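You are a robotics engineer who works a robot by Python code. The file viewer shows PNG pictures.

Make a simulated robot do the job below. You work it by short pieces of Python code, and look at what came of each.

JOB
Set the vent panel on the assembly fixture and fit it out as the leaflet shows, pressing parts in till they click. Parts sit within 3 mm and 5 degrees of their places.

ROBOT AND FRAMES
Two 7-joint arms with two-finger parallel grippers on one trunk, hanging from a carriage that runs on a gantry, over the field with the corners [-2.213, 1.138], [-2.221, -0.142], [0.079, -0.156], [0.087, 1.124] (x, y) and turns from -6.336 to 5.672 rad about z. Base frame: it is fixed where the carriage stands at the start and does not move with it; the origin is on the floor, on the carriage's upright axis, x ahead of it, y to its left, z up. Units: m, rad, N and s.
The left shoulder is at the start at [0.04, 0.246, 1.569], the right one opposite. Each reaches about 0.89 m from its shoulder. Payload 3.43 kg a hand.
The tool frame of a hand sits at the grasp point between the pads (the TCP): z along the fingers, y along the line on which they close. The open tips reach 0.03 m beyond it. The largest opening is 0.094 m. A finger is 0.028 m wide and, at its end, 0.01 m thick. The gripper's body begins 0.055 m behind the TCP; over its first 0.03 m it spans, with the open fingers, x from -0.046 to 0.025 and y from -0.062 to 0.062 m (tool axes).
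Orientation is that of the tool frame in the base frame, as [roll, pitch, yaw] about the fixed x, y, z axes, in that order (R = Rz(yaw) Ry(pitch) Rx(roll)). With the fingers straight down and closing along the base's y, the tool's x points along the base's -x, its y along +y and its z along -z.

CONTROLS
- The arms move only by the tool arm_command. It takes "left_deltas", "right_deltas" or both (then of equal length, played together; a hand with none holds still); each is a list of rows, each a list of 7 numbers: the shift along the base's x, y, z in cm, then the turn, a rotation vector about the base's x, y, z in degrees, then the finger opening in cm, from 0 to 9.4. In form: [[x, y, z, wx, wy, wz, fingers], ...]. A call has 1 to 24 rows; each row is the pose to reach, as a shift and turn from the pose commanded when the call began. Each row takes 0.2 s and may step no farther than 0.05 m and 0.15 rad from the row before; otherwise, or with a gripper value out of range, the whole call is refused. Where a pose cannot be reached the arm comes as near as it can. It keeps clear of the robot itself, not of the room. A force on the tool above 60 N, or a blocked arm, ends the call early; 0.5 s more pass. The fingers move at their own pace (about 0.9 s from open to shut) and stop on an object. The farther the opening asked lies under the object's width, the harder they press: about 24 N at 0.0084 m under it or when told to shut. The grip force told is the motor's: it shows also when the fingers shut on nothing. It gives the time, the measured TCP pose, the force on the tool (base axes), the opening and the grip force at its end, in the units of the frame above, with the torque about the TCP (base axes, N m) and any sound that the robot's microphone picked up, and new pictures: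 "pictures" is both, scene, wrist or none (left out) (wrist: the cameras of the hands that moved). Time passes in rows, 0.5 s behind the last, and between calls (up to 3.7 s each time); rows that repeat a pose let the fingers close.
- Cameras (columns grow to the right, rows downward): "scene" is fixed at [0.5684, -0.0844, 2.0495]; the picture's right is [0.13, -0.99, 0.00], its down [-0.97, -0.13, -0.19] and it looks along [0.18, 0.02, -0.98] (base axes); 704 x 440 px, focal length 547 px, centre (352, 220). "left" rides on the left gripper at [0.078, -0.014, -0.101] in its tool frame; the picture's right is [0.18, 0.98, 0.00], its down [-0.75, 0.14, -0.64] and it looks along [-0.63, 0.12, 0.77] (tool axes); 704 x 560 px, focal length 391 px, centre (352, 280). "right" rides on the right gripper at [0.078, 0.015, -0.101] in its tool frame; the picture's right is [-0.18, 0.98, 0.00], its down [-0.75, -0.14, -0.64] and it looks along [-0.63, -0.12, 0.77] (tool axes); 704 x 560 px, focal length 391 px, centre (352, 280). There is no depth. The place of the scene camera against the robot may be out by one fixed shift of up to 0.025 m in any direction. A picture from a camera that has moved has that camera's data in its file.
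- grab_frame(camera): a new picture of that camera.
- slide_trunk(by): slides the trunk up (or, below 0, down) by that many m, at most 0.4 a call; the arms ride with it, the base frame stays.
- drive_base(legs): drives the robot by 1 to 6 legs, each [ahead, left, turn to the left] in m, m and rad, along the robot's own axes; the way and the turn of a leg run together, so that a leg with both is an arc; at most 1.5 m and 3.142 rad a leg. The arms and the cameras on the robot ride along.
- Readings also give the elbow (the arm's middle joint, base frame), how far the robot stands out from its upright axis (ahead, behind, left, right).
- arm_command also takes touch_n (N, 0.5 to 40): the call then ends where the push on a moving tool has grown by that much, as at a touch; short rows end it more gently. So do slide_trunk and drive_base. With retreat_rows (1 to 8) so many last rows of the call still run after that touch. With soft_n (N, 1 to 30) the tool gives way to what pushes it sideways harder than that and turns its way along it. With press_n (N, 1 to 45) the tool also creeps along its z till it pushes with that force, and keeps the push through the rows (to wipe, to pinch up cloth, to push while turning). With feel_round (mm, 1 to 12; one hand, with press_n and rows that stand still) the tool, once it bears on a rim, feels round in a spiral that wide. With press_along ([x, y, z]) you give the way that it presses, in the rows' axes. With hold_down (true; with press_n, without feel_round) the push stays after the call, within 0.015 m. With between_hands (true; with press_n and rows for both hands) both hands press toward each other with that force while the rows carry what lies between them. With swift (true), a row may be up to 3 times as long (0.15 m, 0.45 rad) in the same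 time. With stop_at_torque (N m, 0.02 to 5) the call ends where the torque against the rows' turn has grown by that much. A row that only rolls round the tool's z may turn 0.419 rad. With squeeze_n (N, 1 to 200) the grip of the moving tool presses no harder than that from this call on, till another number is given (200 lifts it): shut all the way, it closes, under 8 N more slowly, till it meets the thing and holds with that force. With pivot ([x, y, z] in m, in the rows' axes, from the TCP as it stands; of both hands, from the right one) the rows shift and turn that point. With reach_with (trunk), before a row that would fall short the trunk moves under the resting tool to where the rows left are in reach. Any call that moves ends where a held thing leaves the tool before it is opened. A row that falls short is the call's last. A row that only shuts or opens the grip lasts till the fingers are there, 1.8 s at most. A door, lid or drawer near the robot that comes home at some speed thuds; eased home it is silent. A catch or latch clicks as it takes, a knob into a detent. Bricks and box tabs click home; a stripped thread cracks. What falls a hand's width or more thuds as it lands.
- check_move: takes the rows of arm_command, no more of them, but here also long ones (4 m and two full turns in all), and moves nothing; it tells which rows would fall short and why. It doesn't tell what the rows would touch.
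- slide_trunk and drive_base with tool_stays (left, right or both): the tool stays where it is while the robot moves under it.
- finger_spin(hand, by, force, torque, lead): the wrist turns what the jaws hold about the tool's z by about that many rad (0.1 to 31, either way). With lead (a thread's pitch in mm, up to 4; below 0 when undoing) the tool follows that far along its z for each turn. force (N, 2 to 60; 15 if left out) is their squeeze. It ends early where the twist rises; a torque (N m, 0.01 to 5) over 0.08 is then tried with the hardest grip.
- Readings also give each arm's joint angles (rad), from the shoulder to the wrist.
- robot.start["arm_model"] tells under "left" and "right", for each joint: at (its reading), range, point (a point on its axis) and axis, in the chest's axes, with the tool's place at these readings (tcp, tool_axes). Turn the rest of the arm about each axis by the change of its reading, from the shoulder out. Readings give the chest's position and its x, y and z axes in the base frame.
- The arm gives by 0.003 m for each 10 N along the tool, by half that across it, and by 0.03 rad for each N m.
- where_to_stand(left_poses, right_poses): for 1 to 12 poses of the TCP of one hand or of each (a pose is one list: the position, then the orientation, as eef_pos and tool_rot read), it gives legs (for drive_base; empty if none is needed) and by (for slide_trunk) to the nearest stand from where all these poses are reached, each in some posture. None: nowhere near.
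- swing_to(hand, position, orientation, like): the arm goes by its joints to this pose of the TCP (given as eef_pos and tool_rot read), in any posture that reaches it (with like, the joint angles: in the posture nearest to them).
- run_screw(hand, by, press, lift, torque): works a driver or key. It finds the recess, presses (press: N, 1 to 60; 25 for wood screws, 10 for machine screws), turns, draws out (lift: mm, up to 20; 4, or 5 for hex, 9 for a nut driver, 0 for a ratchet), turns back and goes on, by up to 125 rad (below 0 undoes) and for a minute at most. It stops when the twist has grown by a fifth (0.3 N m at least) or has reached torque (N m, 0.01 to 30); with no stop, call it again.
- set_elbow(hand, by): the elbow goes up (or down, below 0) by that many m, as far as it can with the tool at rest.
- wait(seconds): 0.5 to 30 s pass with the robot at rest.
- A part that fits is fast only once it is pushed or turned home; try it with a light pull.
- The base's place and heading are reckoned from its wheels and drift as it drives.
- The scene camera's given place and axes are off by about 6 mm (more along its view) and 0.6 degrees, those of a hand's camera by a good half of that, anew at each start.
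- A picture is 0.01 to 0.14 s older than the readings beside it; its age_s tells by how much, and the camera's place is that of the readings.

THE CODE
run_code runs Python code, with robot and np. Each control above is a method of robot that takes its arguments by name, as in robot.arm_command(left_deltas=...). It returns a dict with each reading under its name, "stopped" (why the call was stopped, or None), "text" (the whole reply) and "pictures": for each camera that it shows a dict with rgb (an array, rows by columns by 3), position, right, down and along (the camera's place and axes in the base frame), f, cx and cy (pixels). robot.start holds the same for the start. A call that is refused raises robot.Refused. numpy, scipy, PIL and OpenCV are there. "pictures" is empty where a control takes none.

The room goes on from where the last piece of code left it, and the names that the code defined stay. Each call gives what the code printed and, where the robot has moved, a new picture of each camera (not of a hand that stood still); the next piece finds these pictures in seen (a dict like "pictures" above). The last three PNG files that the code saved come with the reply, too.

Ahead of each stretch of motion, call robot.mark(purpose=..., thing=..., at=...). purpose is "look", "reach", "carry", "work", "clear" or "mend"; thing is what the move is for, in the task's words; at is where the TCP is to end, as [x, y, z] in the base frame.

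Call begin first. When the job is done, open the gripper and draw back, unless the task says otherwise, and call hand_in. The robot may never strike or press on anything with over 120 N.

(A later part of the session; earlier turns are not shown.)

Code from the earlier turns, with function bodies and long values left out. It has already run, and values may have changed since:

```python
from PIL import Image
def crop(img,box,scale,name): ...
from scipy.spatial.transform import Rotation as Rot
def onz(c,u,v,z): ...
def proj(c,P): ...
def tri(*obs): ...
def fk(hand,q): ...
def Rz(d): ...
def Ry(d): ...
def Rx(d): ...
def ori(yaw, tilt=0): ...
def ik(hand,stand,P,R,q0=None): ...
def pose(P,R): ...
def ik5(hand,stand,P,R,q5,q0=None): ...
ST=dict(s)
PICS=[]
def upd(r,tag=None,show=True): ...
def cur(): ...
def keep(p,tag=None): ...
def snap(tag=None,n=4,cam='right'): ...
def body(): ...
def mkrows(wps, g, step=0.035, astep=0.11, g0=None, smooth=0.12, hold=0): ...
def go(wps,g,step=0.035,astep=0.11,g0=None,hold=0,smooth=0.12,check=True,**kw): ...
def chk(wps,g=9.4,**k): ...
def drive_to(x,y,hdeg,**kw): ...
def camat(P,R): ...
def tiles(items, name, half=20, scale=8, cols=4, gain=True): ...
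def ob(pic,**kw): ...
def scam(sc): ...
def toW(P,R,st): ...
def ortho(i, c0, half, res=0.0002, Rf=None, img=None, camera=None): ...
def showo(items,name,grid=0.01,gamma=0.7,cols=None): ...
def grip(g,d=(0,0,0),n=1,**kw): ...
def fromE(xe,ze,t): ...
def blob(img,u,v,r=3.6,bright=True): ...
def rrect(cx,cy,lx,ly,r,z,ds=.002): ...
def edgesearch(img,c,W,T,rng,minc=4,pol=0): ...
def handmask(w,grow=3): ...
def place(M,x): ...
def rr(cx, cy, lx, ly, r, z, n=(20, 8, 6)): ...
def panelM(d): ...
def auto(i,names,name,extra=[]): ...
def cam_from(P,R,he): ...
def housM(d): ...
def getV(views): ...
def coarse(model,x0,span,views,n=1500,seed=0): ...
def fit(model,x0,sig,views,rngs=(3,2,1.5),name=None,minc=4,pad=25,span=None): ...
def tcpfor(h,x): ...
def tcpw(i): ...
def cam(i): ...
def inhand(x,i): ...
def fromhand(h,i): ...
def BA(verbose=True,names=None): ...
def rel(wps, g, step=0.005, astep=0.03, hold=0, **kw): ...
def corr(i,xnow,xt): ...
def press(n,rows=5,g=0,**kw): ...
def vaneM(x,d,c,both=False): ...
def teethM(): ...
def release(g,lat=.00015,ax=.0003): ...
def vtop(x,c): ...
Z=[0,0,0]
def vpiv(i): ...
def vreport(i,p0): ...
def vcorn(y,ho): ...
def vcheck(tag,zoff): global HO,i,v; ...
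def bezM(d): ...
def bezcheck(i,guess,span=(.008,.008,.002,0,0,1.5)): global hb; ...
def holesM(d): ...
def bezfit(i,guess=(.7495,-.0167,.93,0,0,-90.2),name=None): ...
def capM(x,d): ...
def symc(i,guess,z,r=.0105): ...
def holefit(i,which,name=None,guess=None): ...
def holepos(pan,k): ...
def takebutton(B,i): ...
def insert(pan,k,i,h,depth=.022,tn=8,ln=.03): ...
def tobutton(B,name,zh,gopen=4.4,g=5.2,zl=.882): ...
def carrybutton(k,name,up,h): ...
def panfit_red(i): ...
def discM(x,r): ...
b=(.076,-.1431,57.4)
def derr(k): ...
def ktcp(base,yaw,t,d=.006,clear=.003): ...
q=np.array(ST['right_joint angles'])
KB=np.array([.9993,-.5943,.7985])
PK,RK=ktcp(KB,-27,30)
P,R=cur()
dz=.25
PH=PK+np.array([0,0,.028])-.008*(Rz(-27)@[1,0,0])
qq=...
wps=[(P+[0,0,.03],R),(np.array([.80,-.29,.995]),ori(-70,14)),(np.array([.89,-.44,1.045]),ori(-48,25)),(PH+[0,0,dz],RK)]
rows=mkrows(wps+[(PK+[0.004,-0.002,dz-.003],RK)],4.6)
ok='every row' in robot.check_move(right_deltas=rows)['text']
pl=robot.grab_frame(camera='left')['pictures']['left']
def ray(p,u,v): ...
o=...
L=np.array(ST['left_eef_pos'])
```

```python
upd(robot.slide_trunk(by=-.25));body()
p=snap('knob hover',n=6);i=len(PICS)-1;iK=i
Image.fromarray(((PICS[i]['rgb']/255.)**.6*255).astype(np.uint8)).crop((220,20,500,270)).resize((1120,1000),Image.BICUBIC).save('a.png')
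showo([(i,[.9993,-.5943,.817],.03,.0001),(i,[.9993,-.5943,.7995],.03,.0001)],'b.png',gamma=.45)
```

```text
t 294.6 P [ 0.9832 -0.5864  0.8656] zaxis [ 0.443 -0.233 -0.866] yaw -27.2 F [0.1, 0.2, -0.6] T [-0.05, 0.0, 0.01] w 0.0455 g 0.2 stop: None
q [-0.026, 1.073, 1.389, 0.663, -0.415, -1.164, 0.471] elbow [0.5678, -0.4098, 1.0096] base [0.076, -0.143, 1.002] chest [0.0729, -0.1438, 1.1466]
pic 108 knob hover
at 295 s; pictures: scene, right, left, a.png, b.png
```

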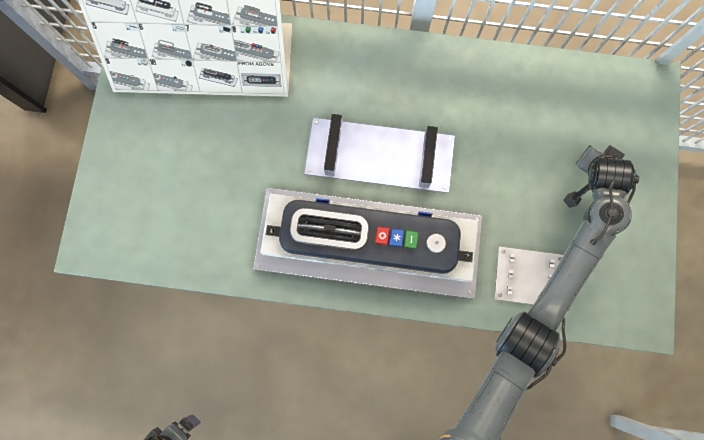

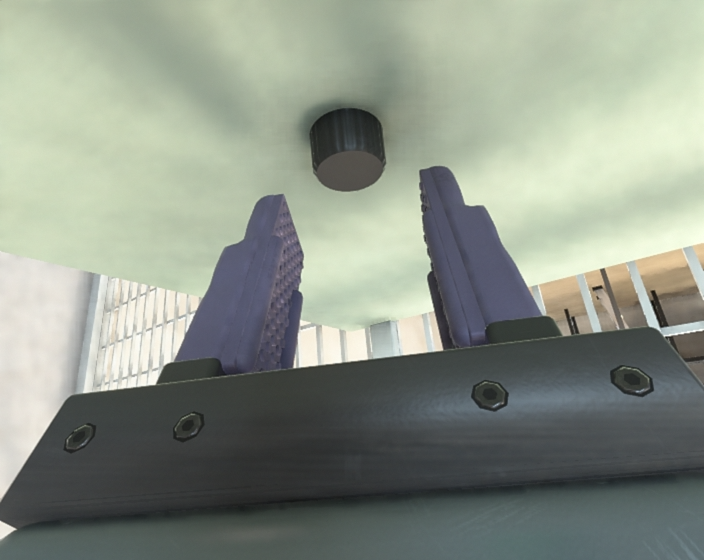

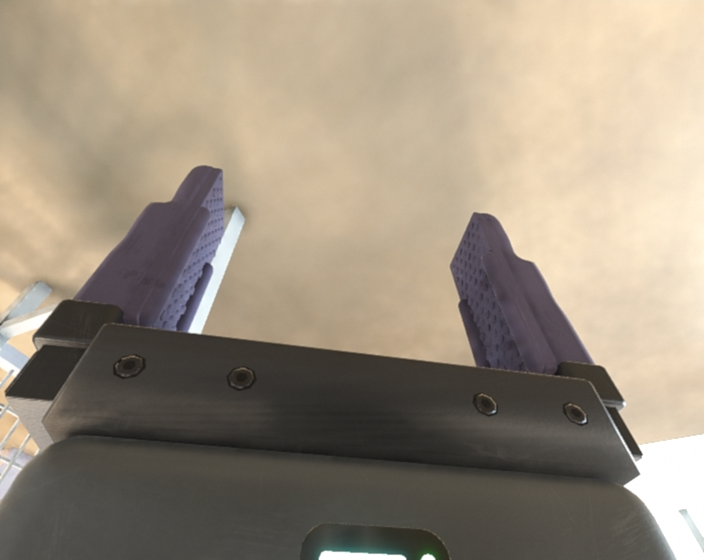

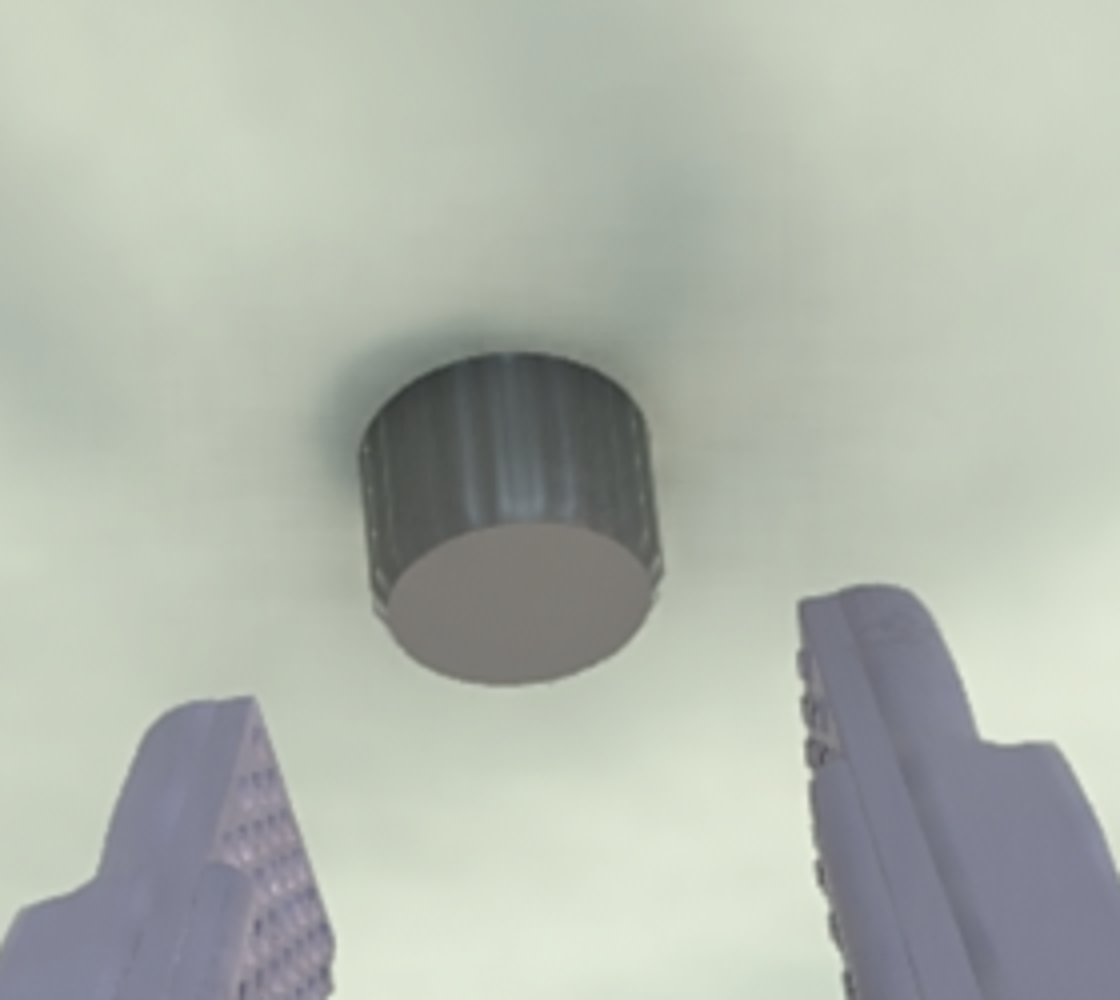

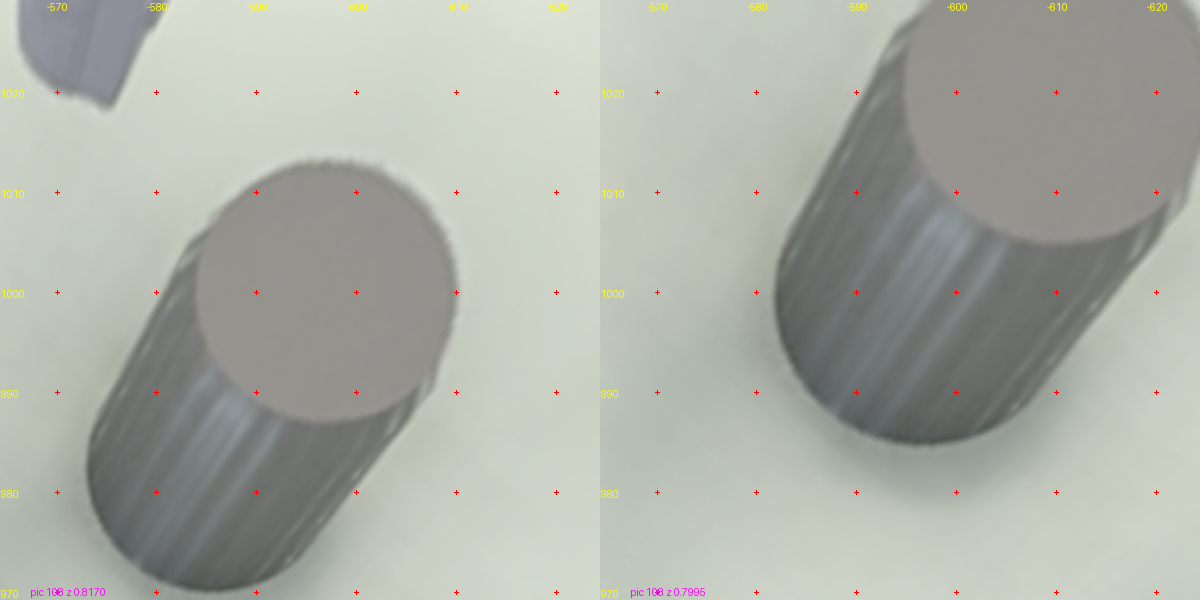

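```python
def knobM(x,c,dims):
    # x: base centre + euler deg ; dims: rtop,rbase,h
    rt,rb,h=dims;Rk=Rot.from_euler('xyz',x[3:6],degrees=True).as_matrix()
    cp=np.array(c['position']) if isinstance(c,dict) and 'position' in c else None
    v=Rk.T@(cp-x[:3]);a0=np.arctan2(v[1],v[0])
    out=[]
    for a in a0+np.radians(np.arange(0,360,10)): out.append([rt*np.cos(a),rt*np.sin(a),h,-np.sin(a),np.cos(a),0])
    for a in a0+np.radians(np.arange(-80,81,8)): out.append([rb*np.cos(a),rb*np.sin(a),0,-np.sin(a),np.cos(a),0])
    m=np.array(out);m[:,:3]=m[:,:3]@Rk.T+x[:3];m[:,3:]=m[:,3:]@Rk.T;return m
print(type(cam(i)),cam(i).keys() if isinstance(cam(i),dict) else '');print(rr(0,0,.02,.02,.01,0,(0,0,2)))
xk=fit(lambda x,c:knobM(np.r_[x[:3],0,0,0],c,x[3:6]),[1.0,-.5968,.799,.013,.015,.018],[.003,.003,.0005,.001,.001,.002],[i],name='b.png')
```

```text
<class 'dict'> dict_keys(['position', 'right', 'down', 'along', 'f', 'cx', 'cy'])
[[ 0.0092  0.0038  0.     -0.3827  0.9239  0.    ]
 [ 0.0038  0.0092  0.     -0.9239  0.3827  0.    ]
 [-0.0038  0.0092  0.     -0.9239 -0.3827  0.    ]
 [-0.0092  0.0038  0.     -0.3827 -0.9239  0.    ]
 [-0.0092 -0.0038  0.      0.3827 -0.9239  0.    ]
 [-0.0038 -0.0092  0.      0.9239 -0.3827  0.    ]
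 [ 0.0038 -0.0092  0.      0.9239  0.3827  0.    ]
 [ 0.0092 -0.0038  0.      0.3827  0.9239  0.    ]]
fit [ 1.0001 -0.597   0.799   0.0131  0.015   0.0181] n 55 med|e| 0.07 sd [0.0005 0.0003 0.0005 0.0001 0.0002 0.0002]
at 295 s; pictures: b.png
```

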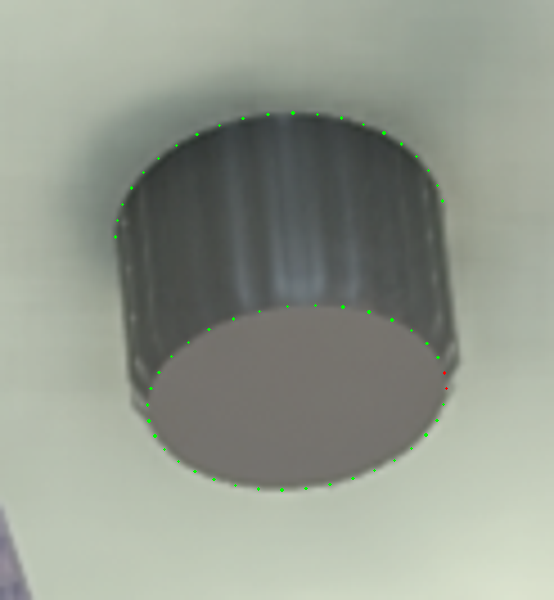

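```python
KD=(.013,.015,.018)
PK,RK=ktcp(xk[:3],-27,30,d=.006,clear=.003)
robot.mark(purpose='reach',thing='knob',at=[float(v) for v in PK])
chk([(PK+[0,0,.012],RK),(PK,RK)],4.2,step=.008)
go([(PK+[0,0,.012],RK),(PK,RK)],4.2,step=.008,touch_n=3)
p=snap('knob at',n=6);i=len(PICS)-1
Image.fromarray(((PICS[i]['rgb']/255.)**.6*255).astype(np.uint8)).crop((220,60,500,310)).resize((1120,1000),Image.BICUBIC).save('a.png')
xk2=fit(lambda x,c:knobM(np.r_[x[:3],0,0,0],c,KD),xk[:3],[.003,.003,.001],[i],name='b.png',span=[.002,.002,.001])
Pw,Rw=tcpw(i);print('in hand',Rw.T@(xk2-Pw),'corner',Pw+Rw@[.014,0,.031]-xk2)
```

```text
7 rows: every row is in reach
t 296.4 P [ 0.9928 -0.5911  0.8362] zaxis [ 0.449 -0.229 -0.864] yaw -27.1 F [-0.2, -0.5, 0.6] T [-0.01, 0.02, -0.01] w 0.0417 g 0.1 stop: None
   | right joints allow a turn about the tool's z of: [3.665, -3.665]
pic 109 knob at
fit [ 1.0009 -0.5948  0.8003] n 56 med|e| 0.07 sd [0.0002 0.0002 0.0002]
in hand [0.0104 0.0004 0.0355] corner [-0.005   0.0021  0.0021]
at 296 s; pictures: scene, right, a.png, b.png
```

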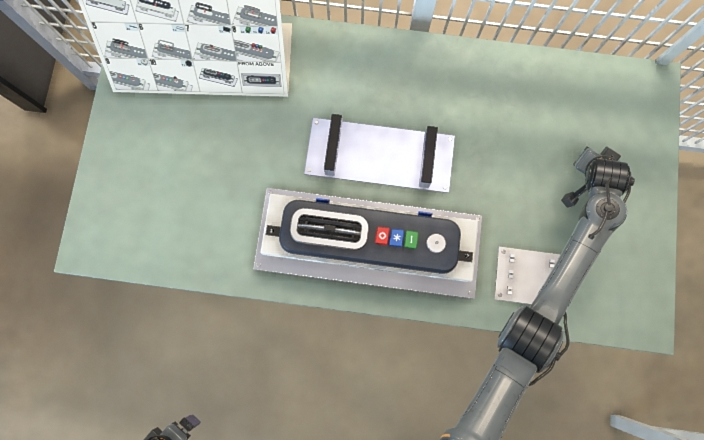

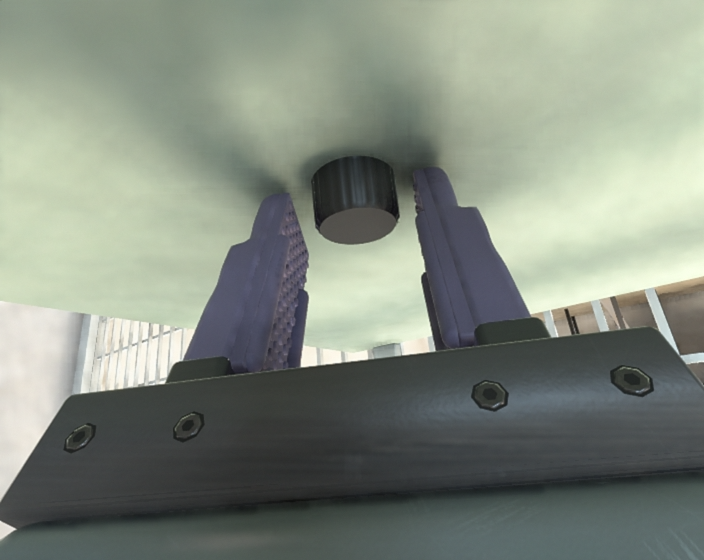

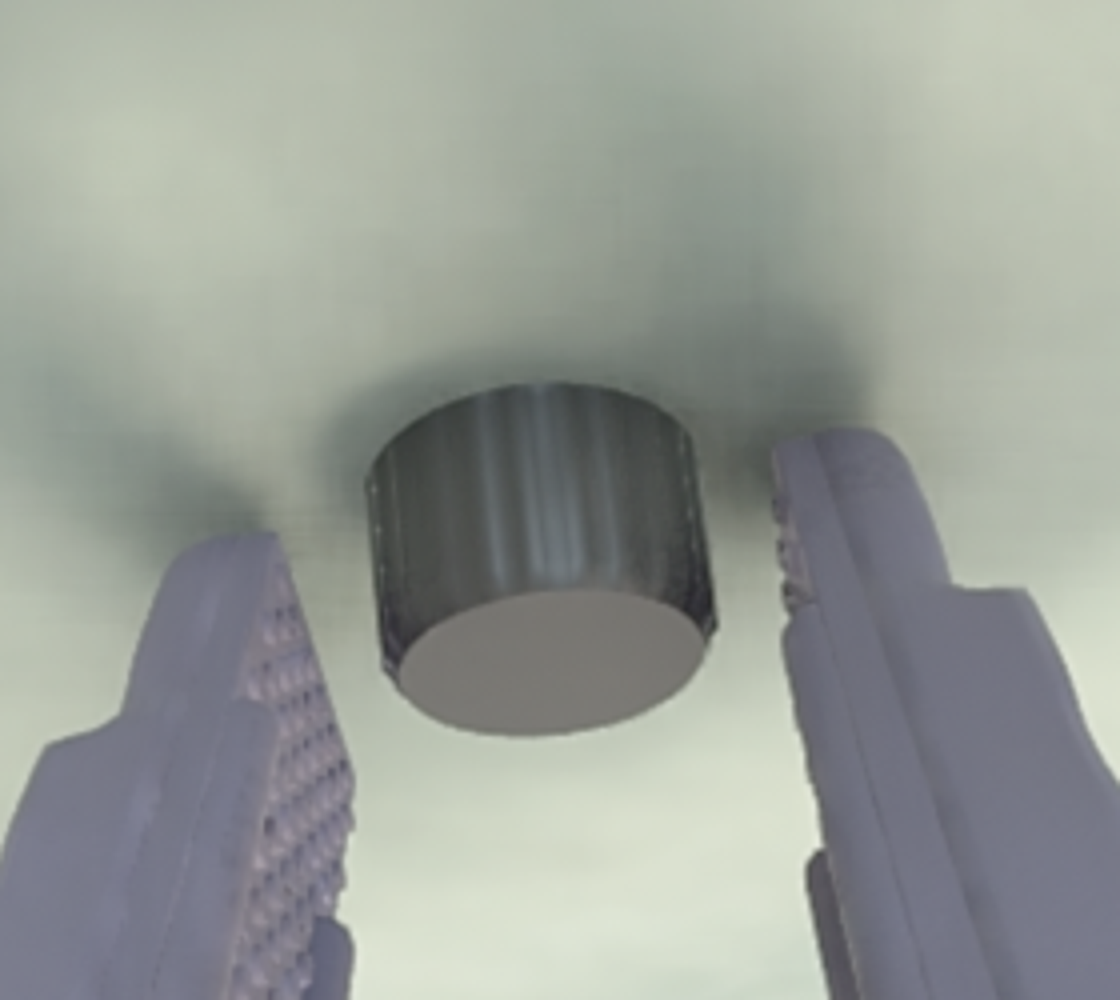

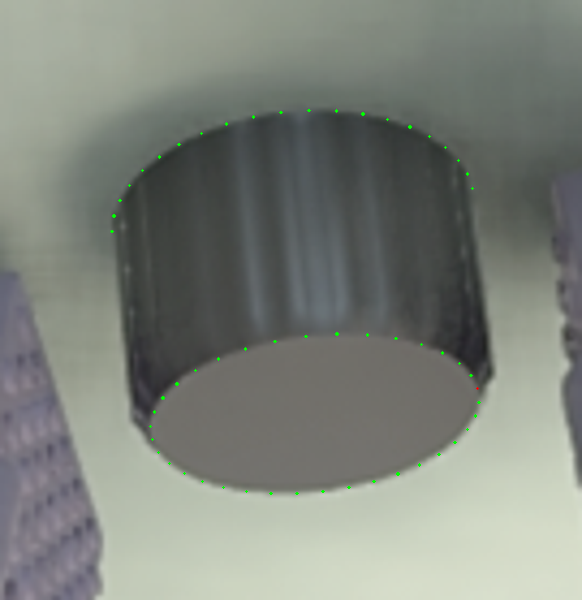

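```python
grip(0,n=3)
p=snap('knob gripped',n=6);i=len(PICS)-1
Image.fromarray(((PICS[i]['rgb']/255.)**.6*255).astype(np.uint8)).crop((220,60,500,310)).resize((1120,1000),Image.BICUBIC).save('a.png')
xk3=fit(lambda x,c:knobM(x,c,KD),np.r_[xk2,0,0,0],[.003,.003,.002,1,1,.001],[i],name='b.png')
HK=inhand(xk3,i);print(HK[0])
```

```text
t 297.5 P [ 0.9934 -0.5918  0.8336] zaxis [ 0.451 -0.227 -0.863] yaw -26.7 F [0.2, -0.3, -0.2] T [0.0, -0.03, 0.0] w 0.0286 g 23.6 stop: None
   | right_mean force: [0.01, 0.11, 0.08]
   | right joints allow a turn about the tool's z of: [3.665, -3.665]
pic 110 knob gripped
fit [ 1.0012 -0.5958  0.7986 -0.0629 -0.1154 -0.    ] n 47 med|e| 0.09 sd [0.0003 0.0002 0.0002 0.3487 0.3045 0.001 ]
[ 0.0101 -0.0001  0.0347]
at 298 s; pictures: scene, right, a.png, b.png
```

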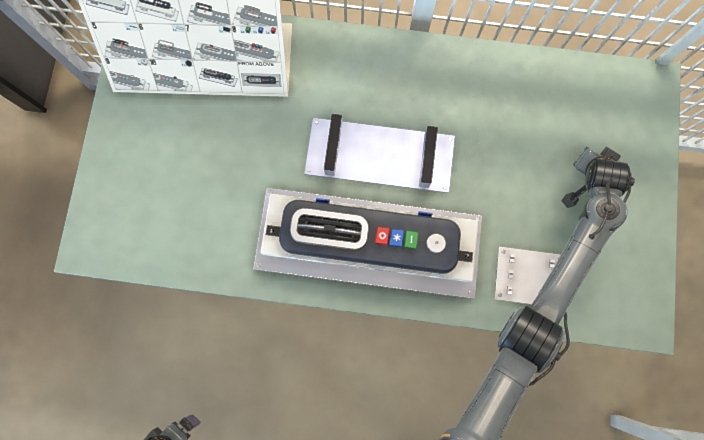

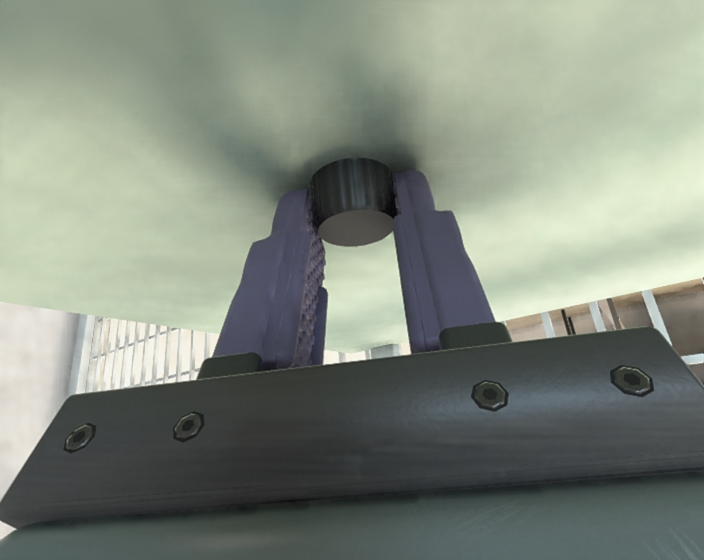

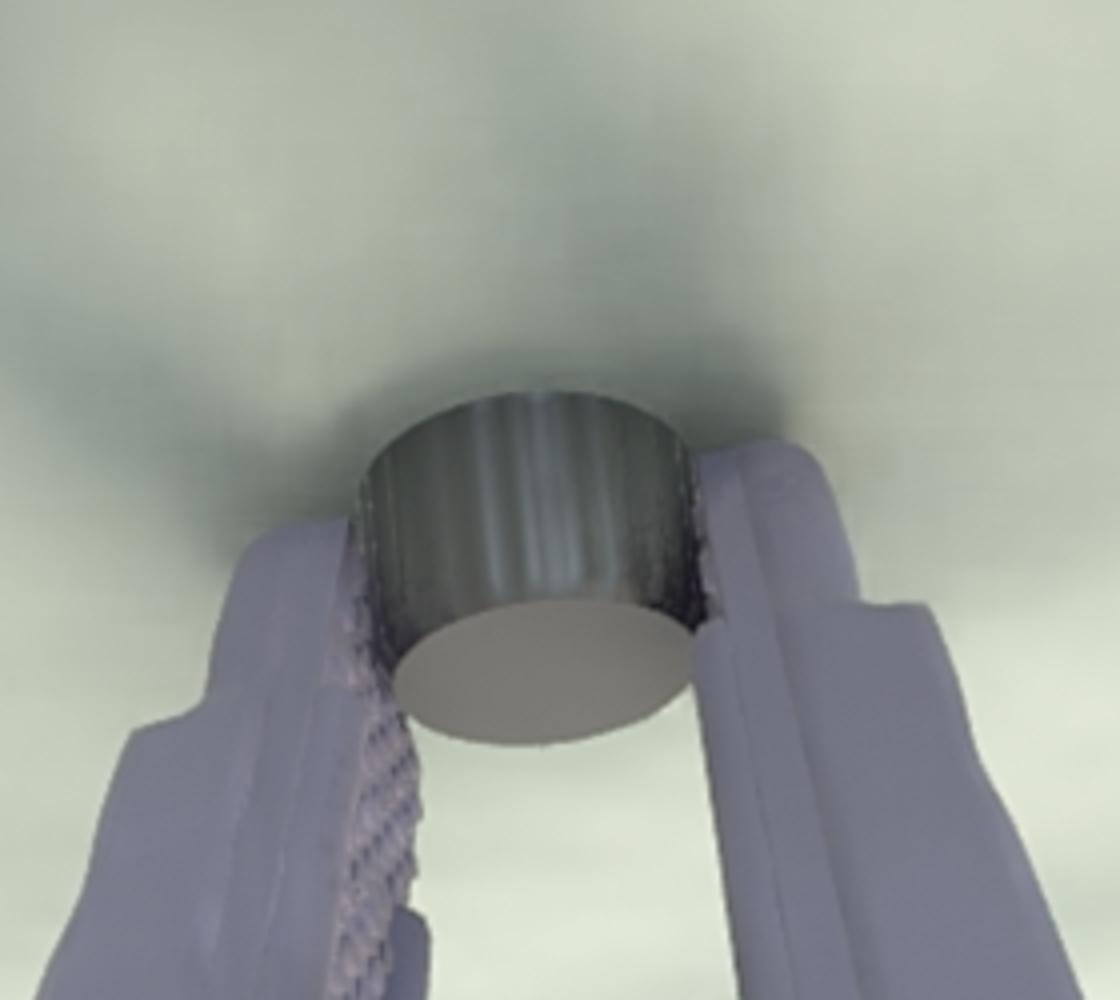

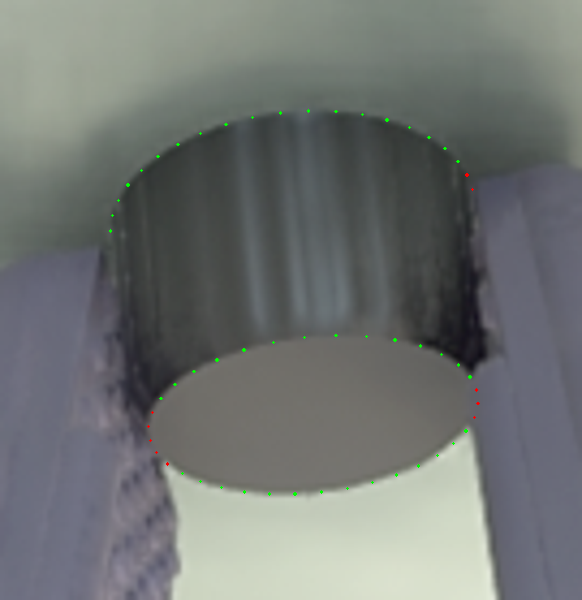

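```python
SH=np.array([.7488,-.2383,.935])
Pt,Rt=tcpfor(HK,np.r_[SH+[0,0,.017],0,0,15])
robot.mark(purpose='carry',thing='knob',at=[float(v) for v in Pt-[0,0,.028]])
upd(robot.slide_trunk(by=.30))
p=snap('knob lifted',n=6);i=len(PICS)-1
xk4=fit(lambda x,c:knobM(x,c,KD),fromhand(HK,i),[.003,.003,.002,1,1,.001],[i],name='b.png');print(inhand(xk4,i)[0])
P,R=cur()
wps=[(Pt+[.02,-.028,.04],Rt),(Pt,Rt)]
rows=mkrows(wps,0,step=.035);qq=np.array(ST['right_joint angles'])
for rw in rows[::2]:
    Pp=P+np.array(rw[:3])/100;Rr=Rot.from_rotvec(np.radians(rw[3:6])).as_matrix()@R
    s=ik('right',(*b,1.447),Pp,Rr,qq);qq=s[0];print(Pp.round(3),s)
chk(wps+[(Pt-[0,0,.035],Rt)],0)
```

```text
t 301.7 P [ 0.9929 -0.5898  1.1344] zaxis [ 0.451 -0.227 -0.863] yaw -26.7 F [-0.2, -0.5, -0.3] T [-0.03, -0.03, 0.04] w 0.0286 g 23.9 stop: None
pic 111 knob lifted
fit [ 1.001  -0.5941  1.0992 -0.1763 -0.1594 -0.    ] n 47 med|e| 0.07 sd [0.0003 0.0002 0.0002 0.3462 0.3017 0.001 ]
[ 0.0099 -0.0002  0.035 ]
[ 0.99  -0.586  1.133] (array([ 0.18,  1.04,  1.37,  0.59,  0.  , -1.11, -0.  ]), np.float64(0.0), array([ 0.58, -0.38,  1.3 ]))
[ 0.97  -0.558  1.124] (array([-0.16,  0.99,  1.33,  0.76, -0.65, -1.07,  0.78]), np.float64(0.0), array([ 0.55, -0.42,  1.29]))
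[ 0.935 -0.508  1.108] (array([-0.14,  0.78,  1.35,  1.1 , -0.77, -1.19,  0.88]), np.float64(0.0), array([ 0.51, -0.4 ,  1.23]))
[ 0.898 -0.457  1.091] (array([-0.1 ,  0.6 ,  1.34,  1.35, -0.81, -1.29,  0.89]), np.float64(0.0), array([ 0.48, -0.37,  1.18]))
[ 0.862 -0.406  1.074] (array([-0.07,  0.43,  1.3 ,  1.56, -0.81, -1.36,  0.88]), np.float64(0.0), array([ 0.44, -0.34,  1.15]))
[ 0.825 -0.355  1.057] (array([-0.09,  0.3 ,  1.23,  1.72, -0.8 , -1.38,  0.93]), np.float64(0.0), array([ 0.4 , -0.33,  1.13]))
[ 0.789 -0.304  1.04 ] (array([-0.18,  0.22,  1.09,  1.84, -0.82, -1.36,  1.06]), np.float64(0.0), array([ 0.37, -0.33,  1.13]))
[ 0.756 -0.259  1.016] (array([-0.34,  0.26,  0.88,  1.91, -0.78, -1.31,  1.3 ]), np.float64(0.0), array([ 0.35, -0.38,  1.14]))
[ 0.742 -0.239  0.99 ] (array([-0.43,  0.29,  0.72,  1.91, -0.55, -1.27,  1.26]), np.float64(0.0), array([ 0.34, -0.4 ,  1.15]))
19 rows: every row is in reach
at 302 s; pictures: scene, right, left, b.png
```

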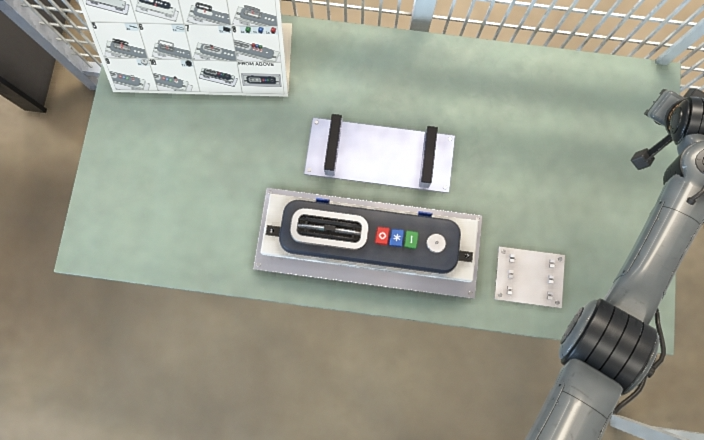

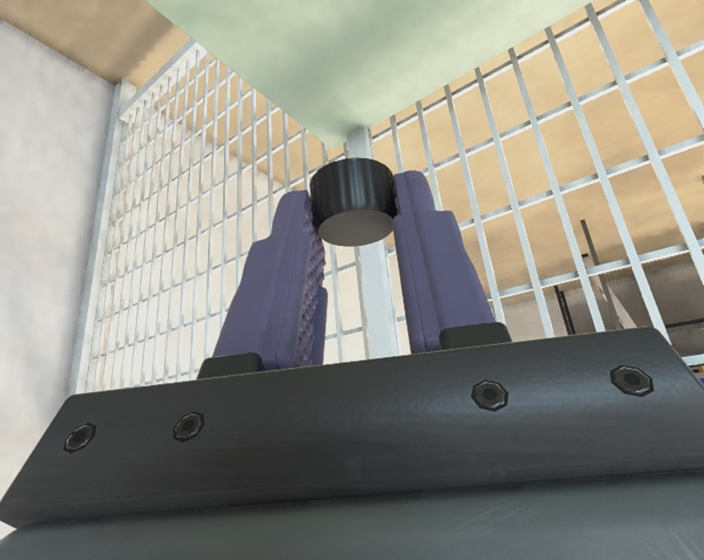

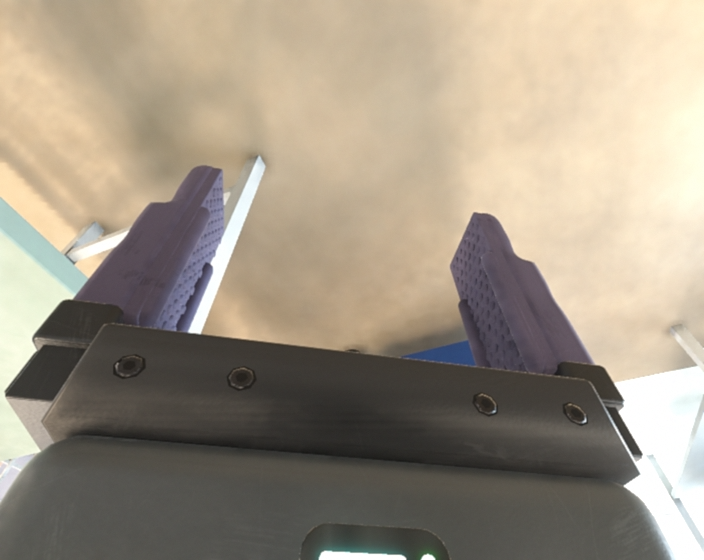

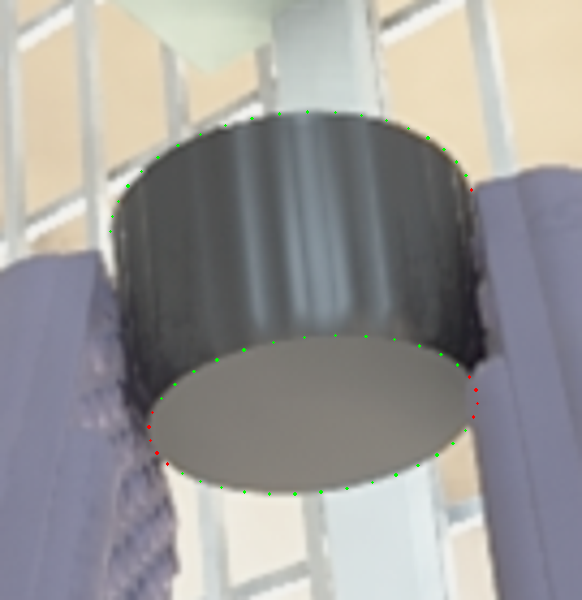

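```python
go(wps,0,step=.033);body()
p=snap('knob over shaft',n=8);i=len(PICS)-1;iH=i
Image.fromarray(((PICS[i]['rgb']/255.)**.8*255).astype(np.uint8)).crop((220,20,500,270)).resize((1120,1000),Image.BICUBIC).save('a.png')
showo([(i,[.7488,-.2383,.9235],.03,.0001),(i,[.7488,-.2383,.935],.03,.0001)],'b.png',gamma=1)
```

```text
t 305.8 P [ 0.7395 -0.2403  0.9868] zaxis [ 0.492 -0.104 -0.864] yaw -12.0 F [0.6, -0.2, -0.3] T [0.02, 0.02, 0.02] w 0.0286 g 24.4 stop: None
   | right joints allow a turn about the tool's z of: [5.411, -5.76]
q [-0.382, 0.194, 0.726, 1.916, -0.307, -1.286, 0.963] elbow [0.3234, -0.3716, 1.1326] base [0.076, -0.143, 1.002] chest [0.0746, -0.1445, 1.4453]
pic 112 knob over shaft
at 306 s; pictures: scene, right, a.png, b.png
```

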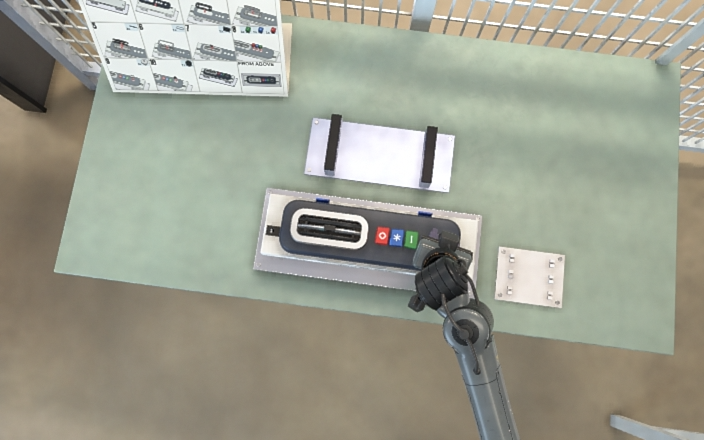

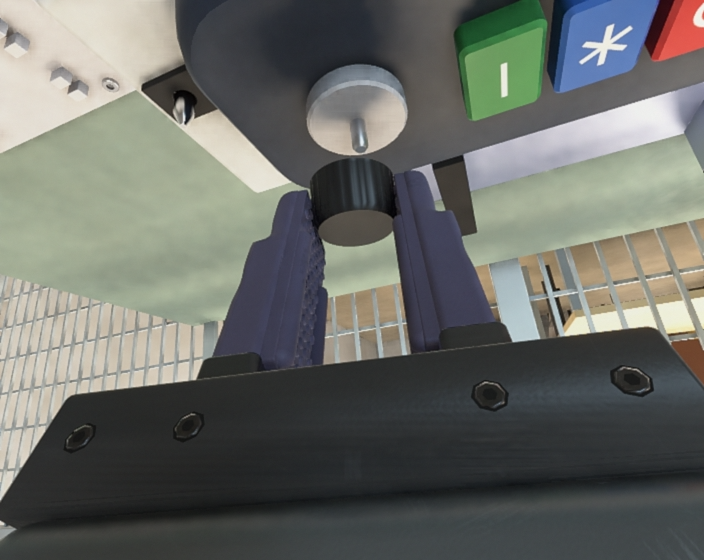

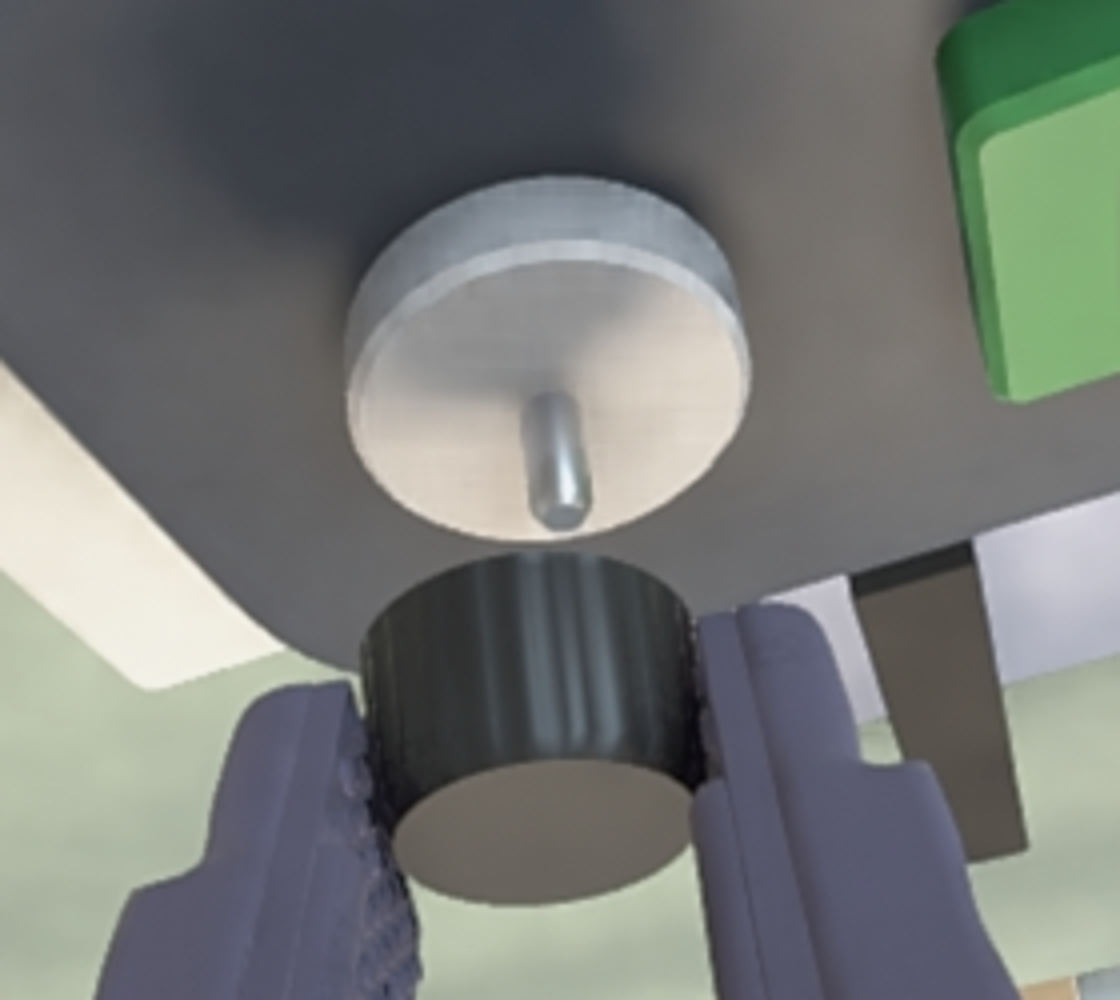

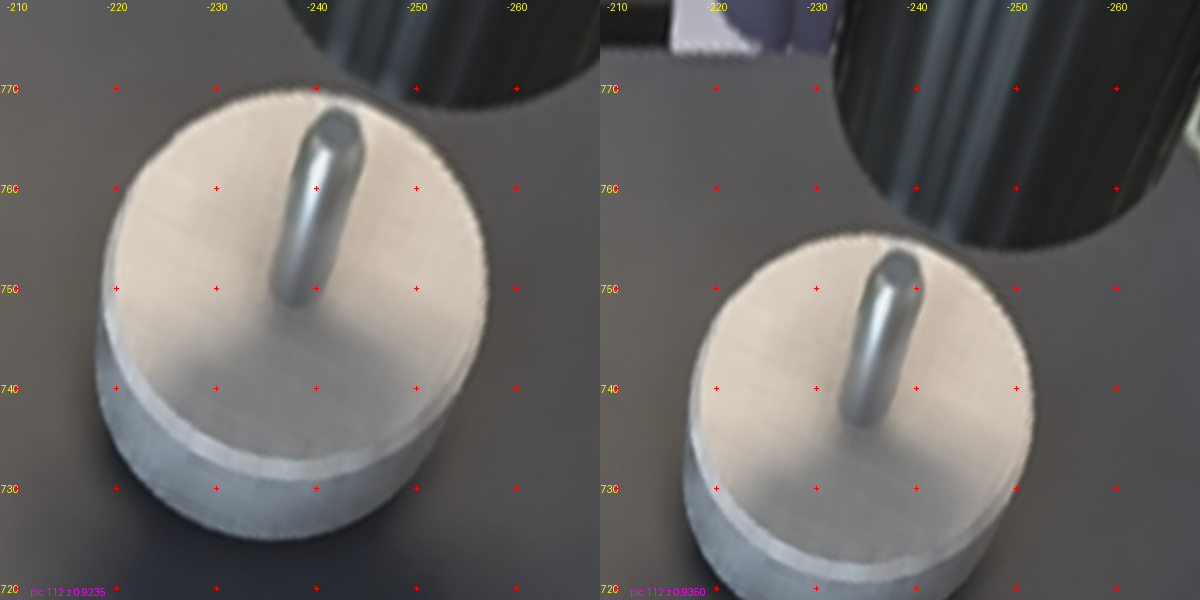

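```python
def dialM(x,c,dims):
    rt,rb,h,hc=dims
    a=knobM(x,c,(rt,rb,h));bb=knobM(np.r_[x[:2],x[2]+hc,x[3:6]],c,(rt,rb,h))[36:]
    return np.r_[a,bb]
xd=fit(lambda x,c:dialM(np.r_[x[:3],0,0,0],c,x[3:7]),[.7502,-.2380,.9165,.018,.019,.008,.007],[.003,.003,.00001,.001,.001,.002,.002],[i],rngs=(1.5,1.2,1),name='a.png')
xd2=fit(lambda x,c:dialM(np.r_[x[:3],0,0,0],c,(.018,.019,.008,.007)),xd[:3],[.003,.003,.003],[i],rngs=(1.5,1.2,1))
xd3=fit(lambda x,c:dialM(x,c,(.018,.019,.008,.007)),np.r_[xd[:3],0,0,0],[.003,.003,.003,2,2,.001],[i],rngs=(1.5,1.2,1))
xk5=fit(lambda x,c:knobM(x,c,KD),fromhand(HK,i),[.003,.003,.002,1,1,.001],[i],name='b.png');print(inhand(xk5,i)[0],fromhand(HK,i))
symc(i,[.749,-.186,.927],.927)
```

```text
fit [ 0.7498 -0.2377  0.9165  0.0182  0.0192  0.0084  0.0071] n 72 med|e| 0.09 sd [0.0002 0.0001 0.     0.0001 0.0001 0.0002 0.0001]
fit [ 0.7484 -0.2373  0.9181] n 72 med|e| 0.15 sd [0.0002 0.0001 0.0003]
fit [ 0.7484 -0.2373  0.9181 -0.1511  0.0447  0.    ] n 72 med|e| 0.13 sd [0.0003 0.0001 0.0003 0.4018 0.3345 0.001 ]
fit [ 0.7483 -0.2423  0.9516 -0.0026 -0.1713 14.6733] n 47 med|e| 0.10 sd [0.0003 0.0002 0.0002 0.35   0.3022 0.001 ]
[ 0.0099 -0.0001  0.0349] [ 0.748  -0.2422  0.9518  0.0852 -0.0616 14.6733]
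symbol [ 0.7514 -0.1849] area mm2 31.2 contrast 132
at 306 s; pictures: a.png, b.png
```

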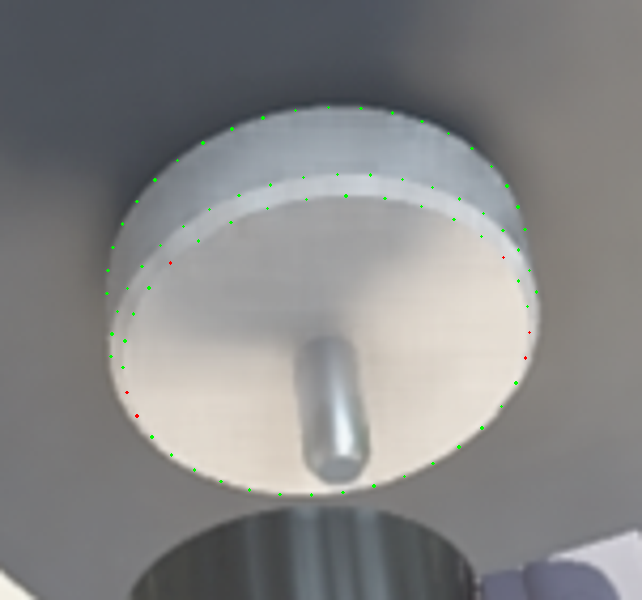

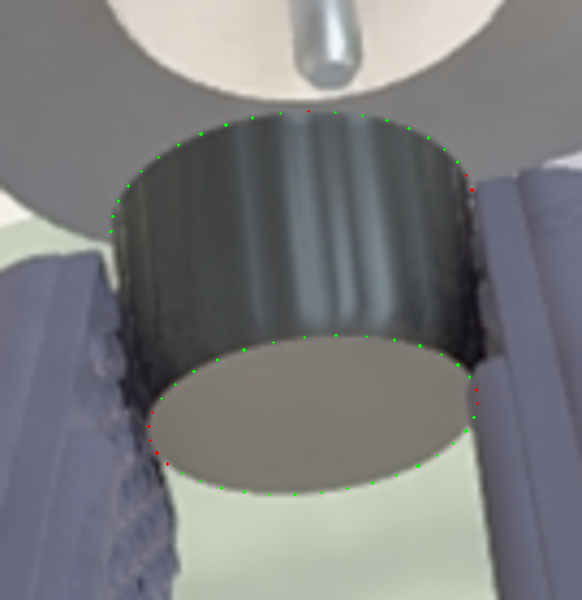

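```python
DD=(.01805,.01905,.0083,.0071)
def kerr(i,name=None):
    xd=fit(lambda x,c:dialM(np.r_[x[:3],0,0,0],c,DD)[np.r_[0:9,28:78]],[.7487,-.2376,.9177],[.003,.003,.0007],[i],rngs=(2,1.2,1),span=[.002,.002,0],name=name)
    xk=fit(lambda x,c:knobM(x,c,KD),fromhand(HK,i),[.0005,.0005,.0005,1,1,.001],[i],rngs=(1.5,1.2,1))
    e=xk[:3]-xd;print('knob-dial',e,'tilt',xk[3:5]);return e
e=kerr(i)
rel([([-e[0]-.0002,-e[1],-.003],Z),([-e[0]-.0002,-e[1],-.010],Z)],0,step=.003,touch_n=3)
p=snap('knob near',n=8);i=len(PICS)-1
e=kerr(i,'b.png')
Image.fromarray(((PICS[i]['rgb']/255.)**.8*255).astype(np.uint8)).crop((220,20,500,270)).resize((1120,1000),Image.BICUBIC).save('a.png')
```

```text
fit [ 0.749  -0.2375  0.9173] n 57 med|e| 0.09 sd [0.0003 0.0001 0.0004]
fit [ 0.7482 -0.2422  0.9517  0.023  -0.1407 14.6733] n 47 med|e| 0.08 sd [0.0003 0.0001 0.0002 0.3416 0.2959 0.001 ]
knob-dial [-0.0008 -0.0047  0.0344] tilt [ 0.023  -0.1407]
t 307.9 P [ 0.7405 -0.2331  0.9781] zaxis [ 0.491 -0.103 -0.865] yaw -12.0 F [0.1, -0.6, 0.6] T [0.05, -0.01, -0.02] w 0.0286 g 24.0 stop: None
   | right joints allow a turn about the tool's z of: [3.142, -5.76]
pic 113 knob near
fit [ 0.7491 -0.2369  0.9176] n 58 med|e| 0.10 sd [0.0004 0.0001 0.0004]
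fit [ 0.7492 -0.235   0.943   0.0022 -0.0681 14.6733] n 47 med|e| 0.11 sd [0.0003 0.0001 0.0002 0.3422 0.299  0.001 ]
knob-dial [0.0001 0.0019 0.0254] tilt [ 0.0022 -0.0681]
at 308 s; pictures: scene, right, b.png, a.png
```

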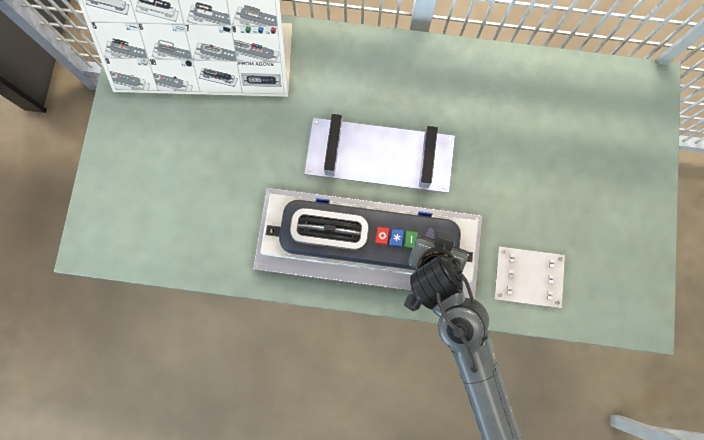

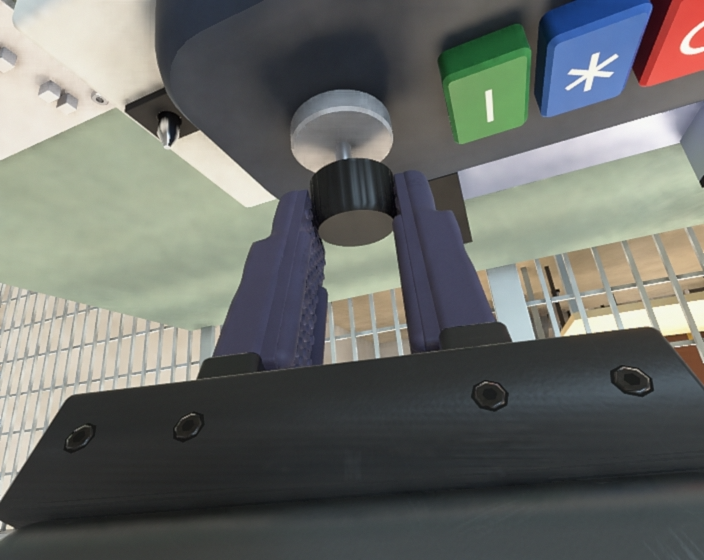

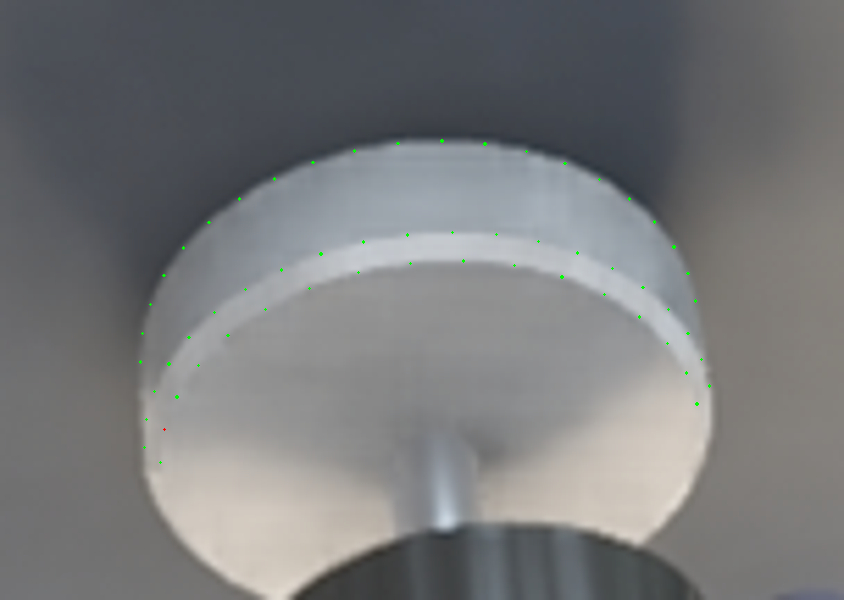

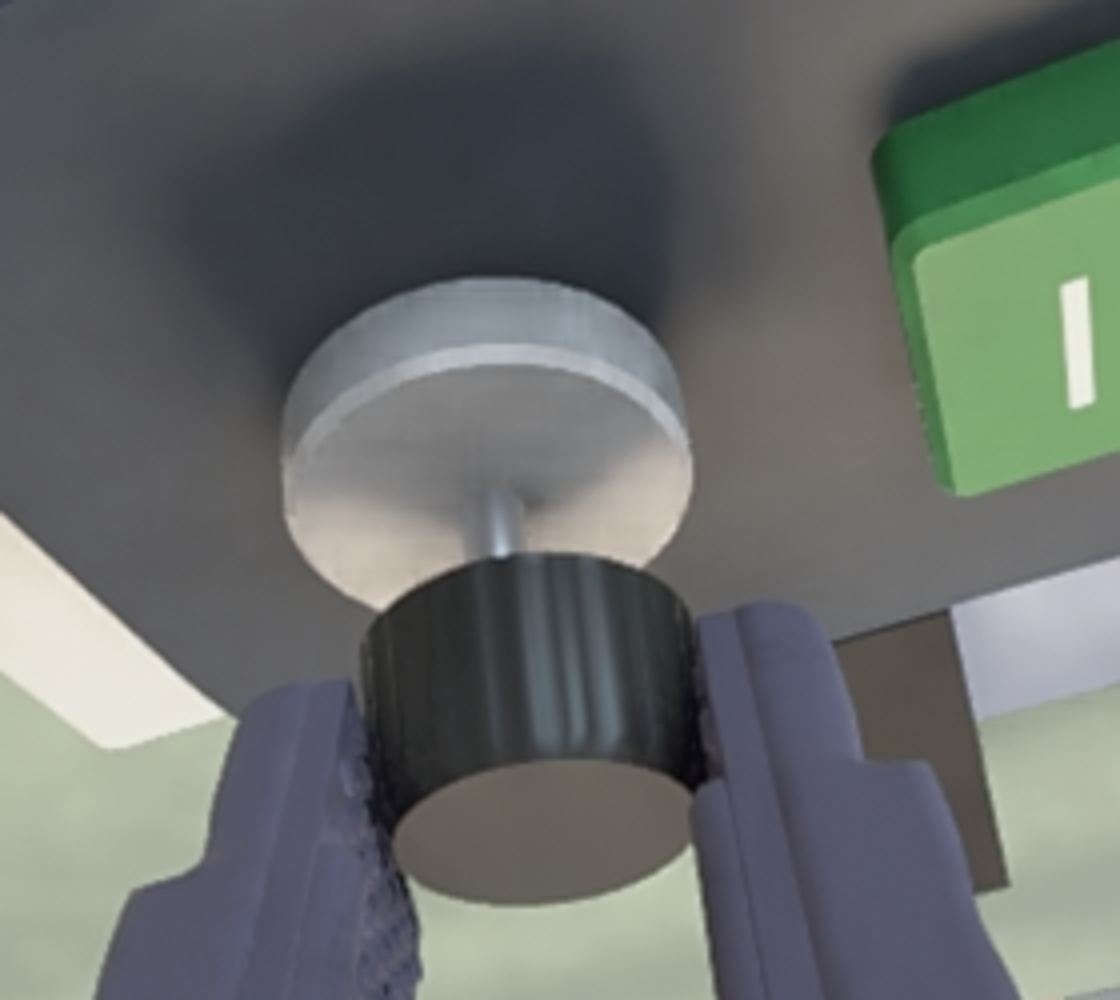

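```python
r=robot.grab_frame(camera='right');print(r['text'][:600])
p=snap('knob near2',n=8);i=len(PICS)-1
e=kerr(i,'b.png');print(PICS[i]['P'],PICS[i-1]['P'])
```

```text
taken
pic 114 knob near2
fit [ 0.7491 -0.2369  0.9176] n 58 med|e| 0.09 sd [0.0004 0.0001 0.0004]
fit [ 0.7492 -0.235   0.943   0.003  -0.0681 14.6733] n 47 med|e| 0.12 sd [0.0003 0.0001 0.0002 0.342  0.2989 0.001 ]
knob-dial [0.0001 0.0019 0.0254] tilt [ 0.003  -0.0681]
[ 0.7405 -0.2331  0.9781] [ 0.7405 -0.2331  0.9781]
at 308 s; pictures: b.png
```

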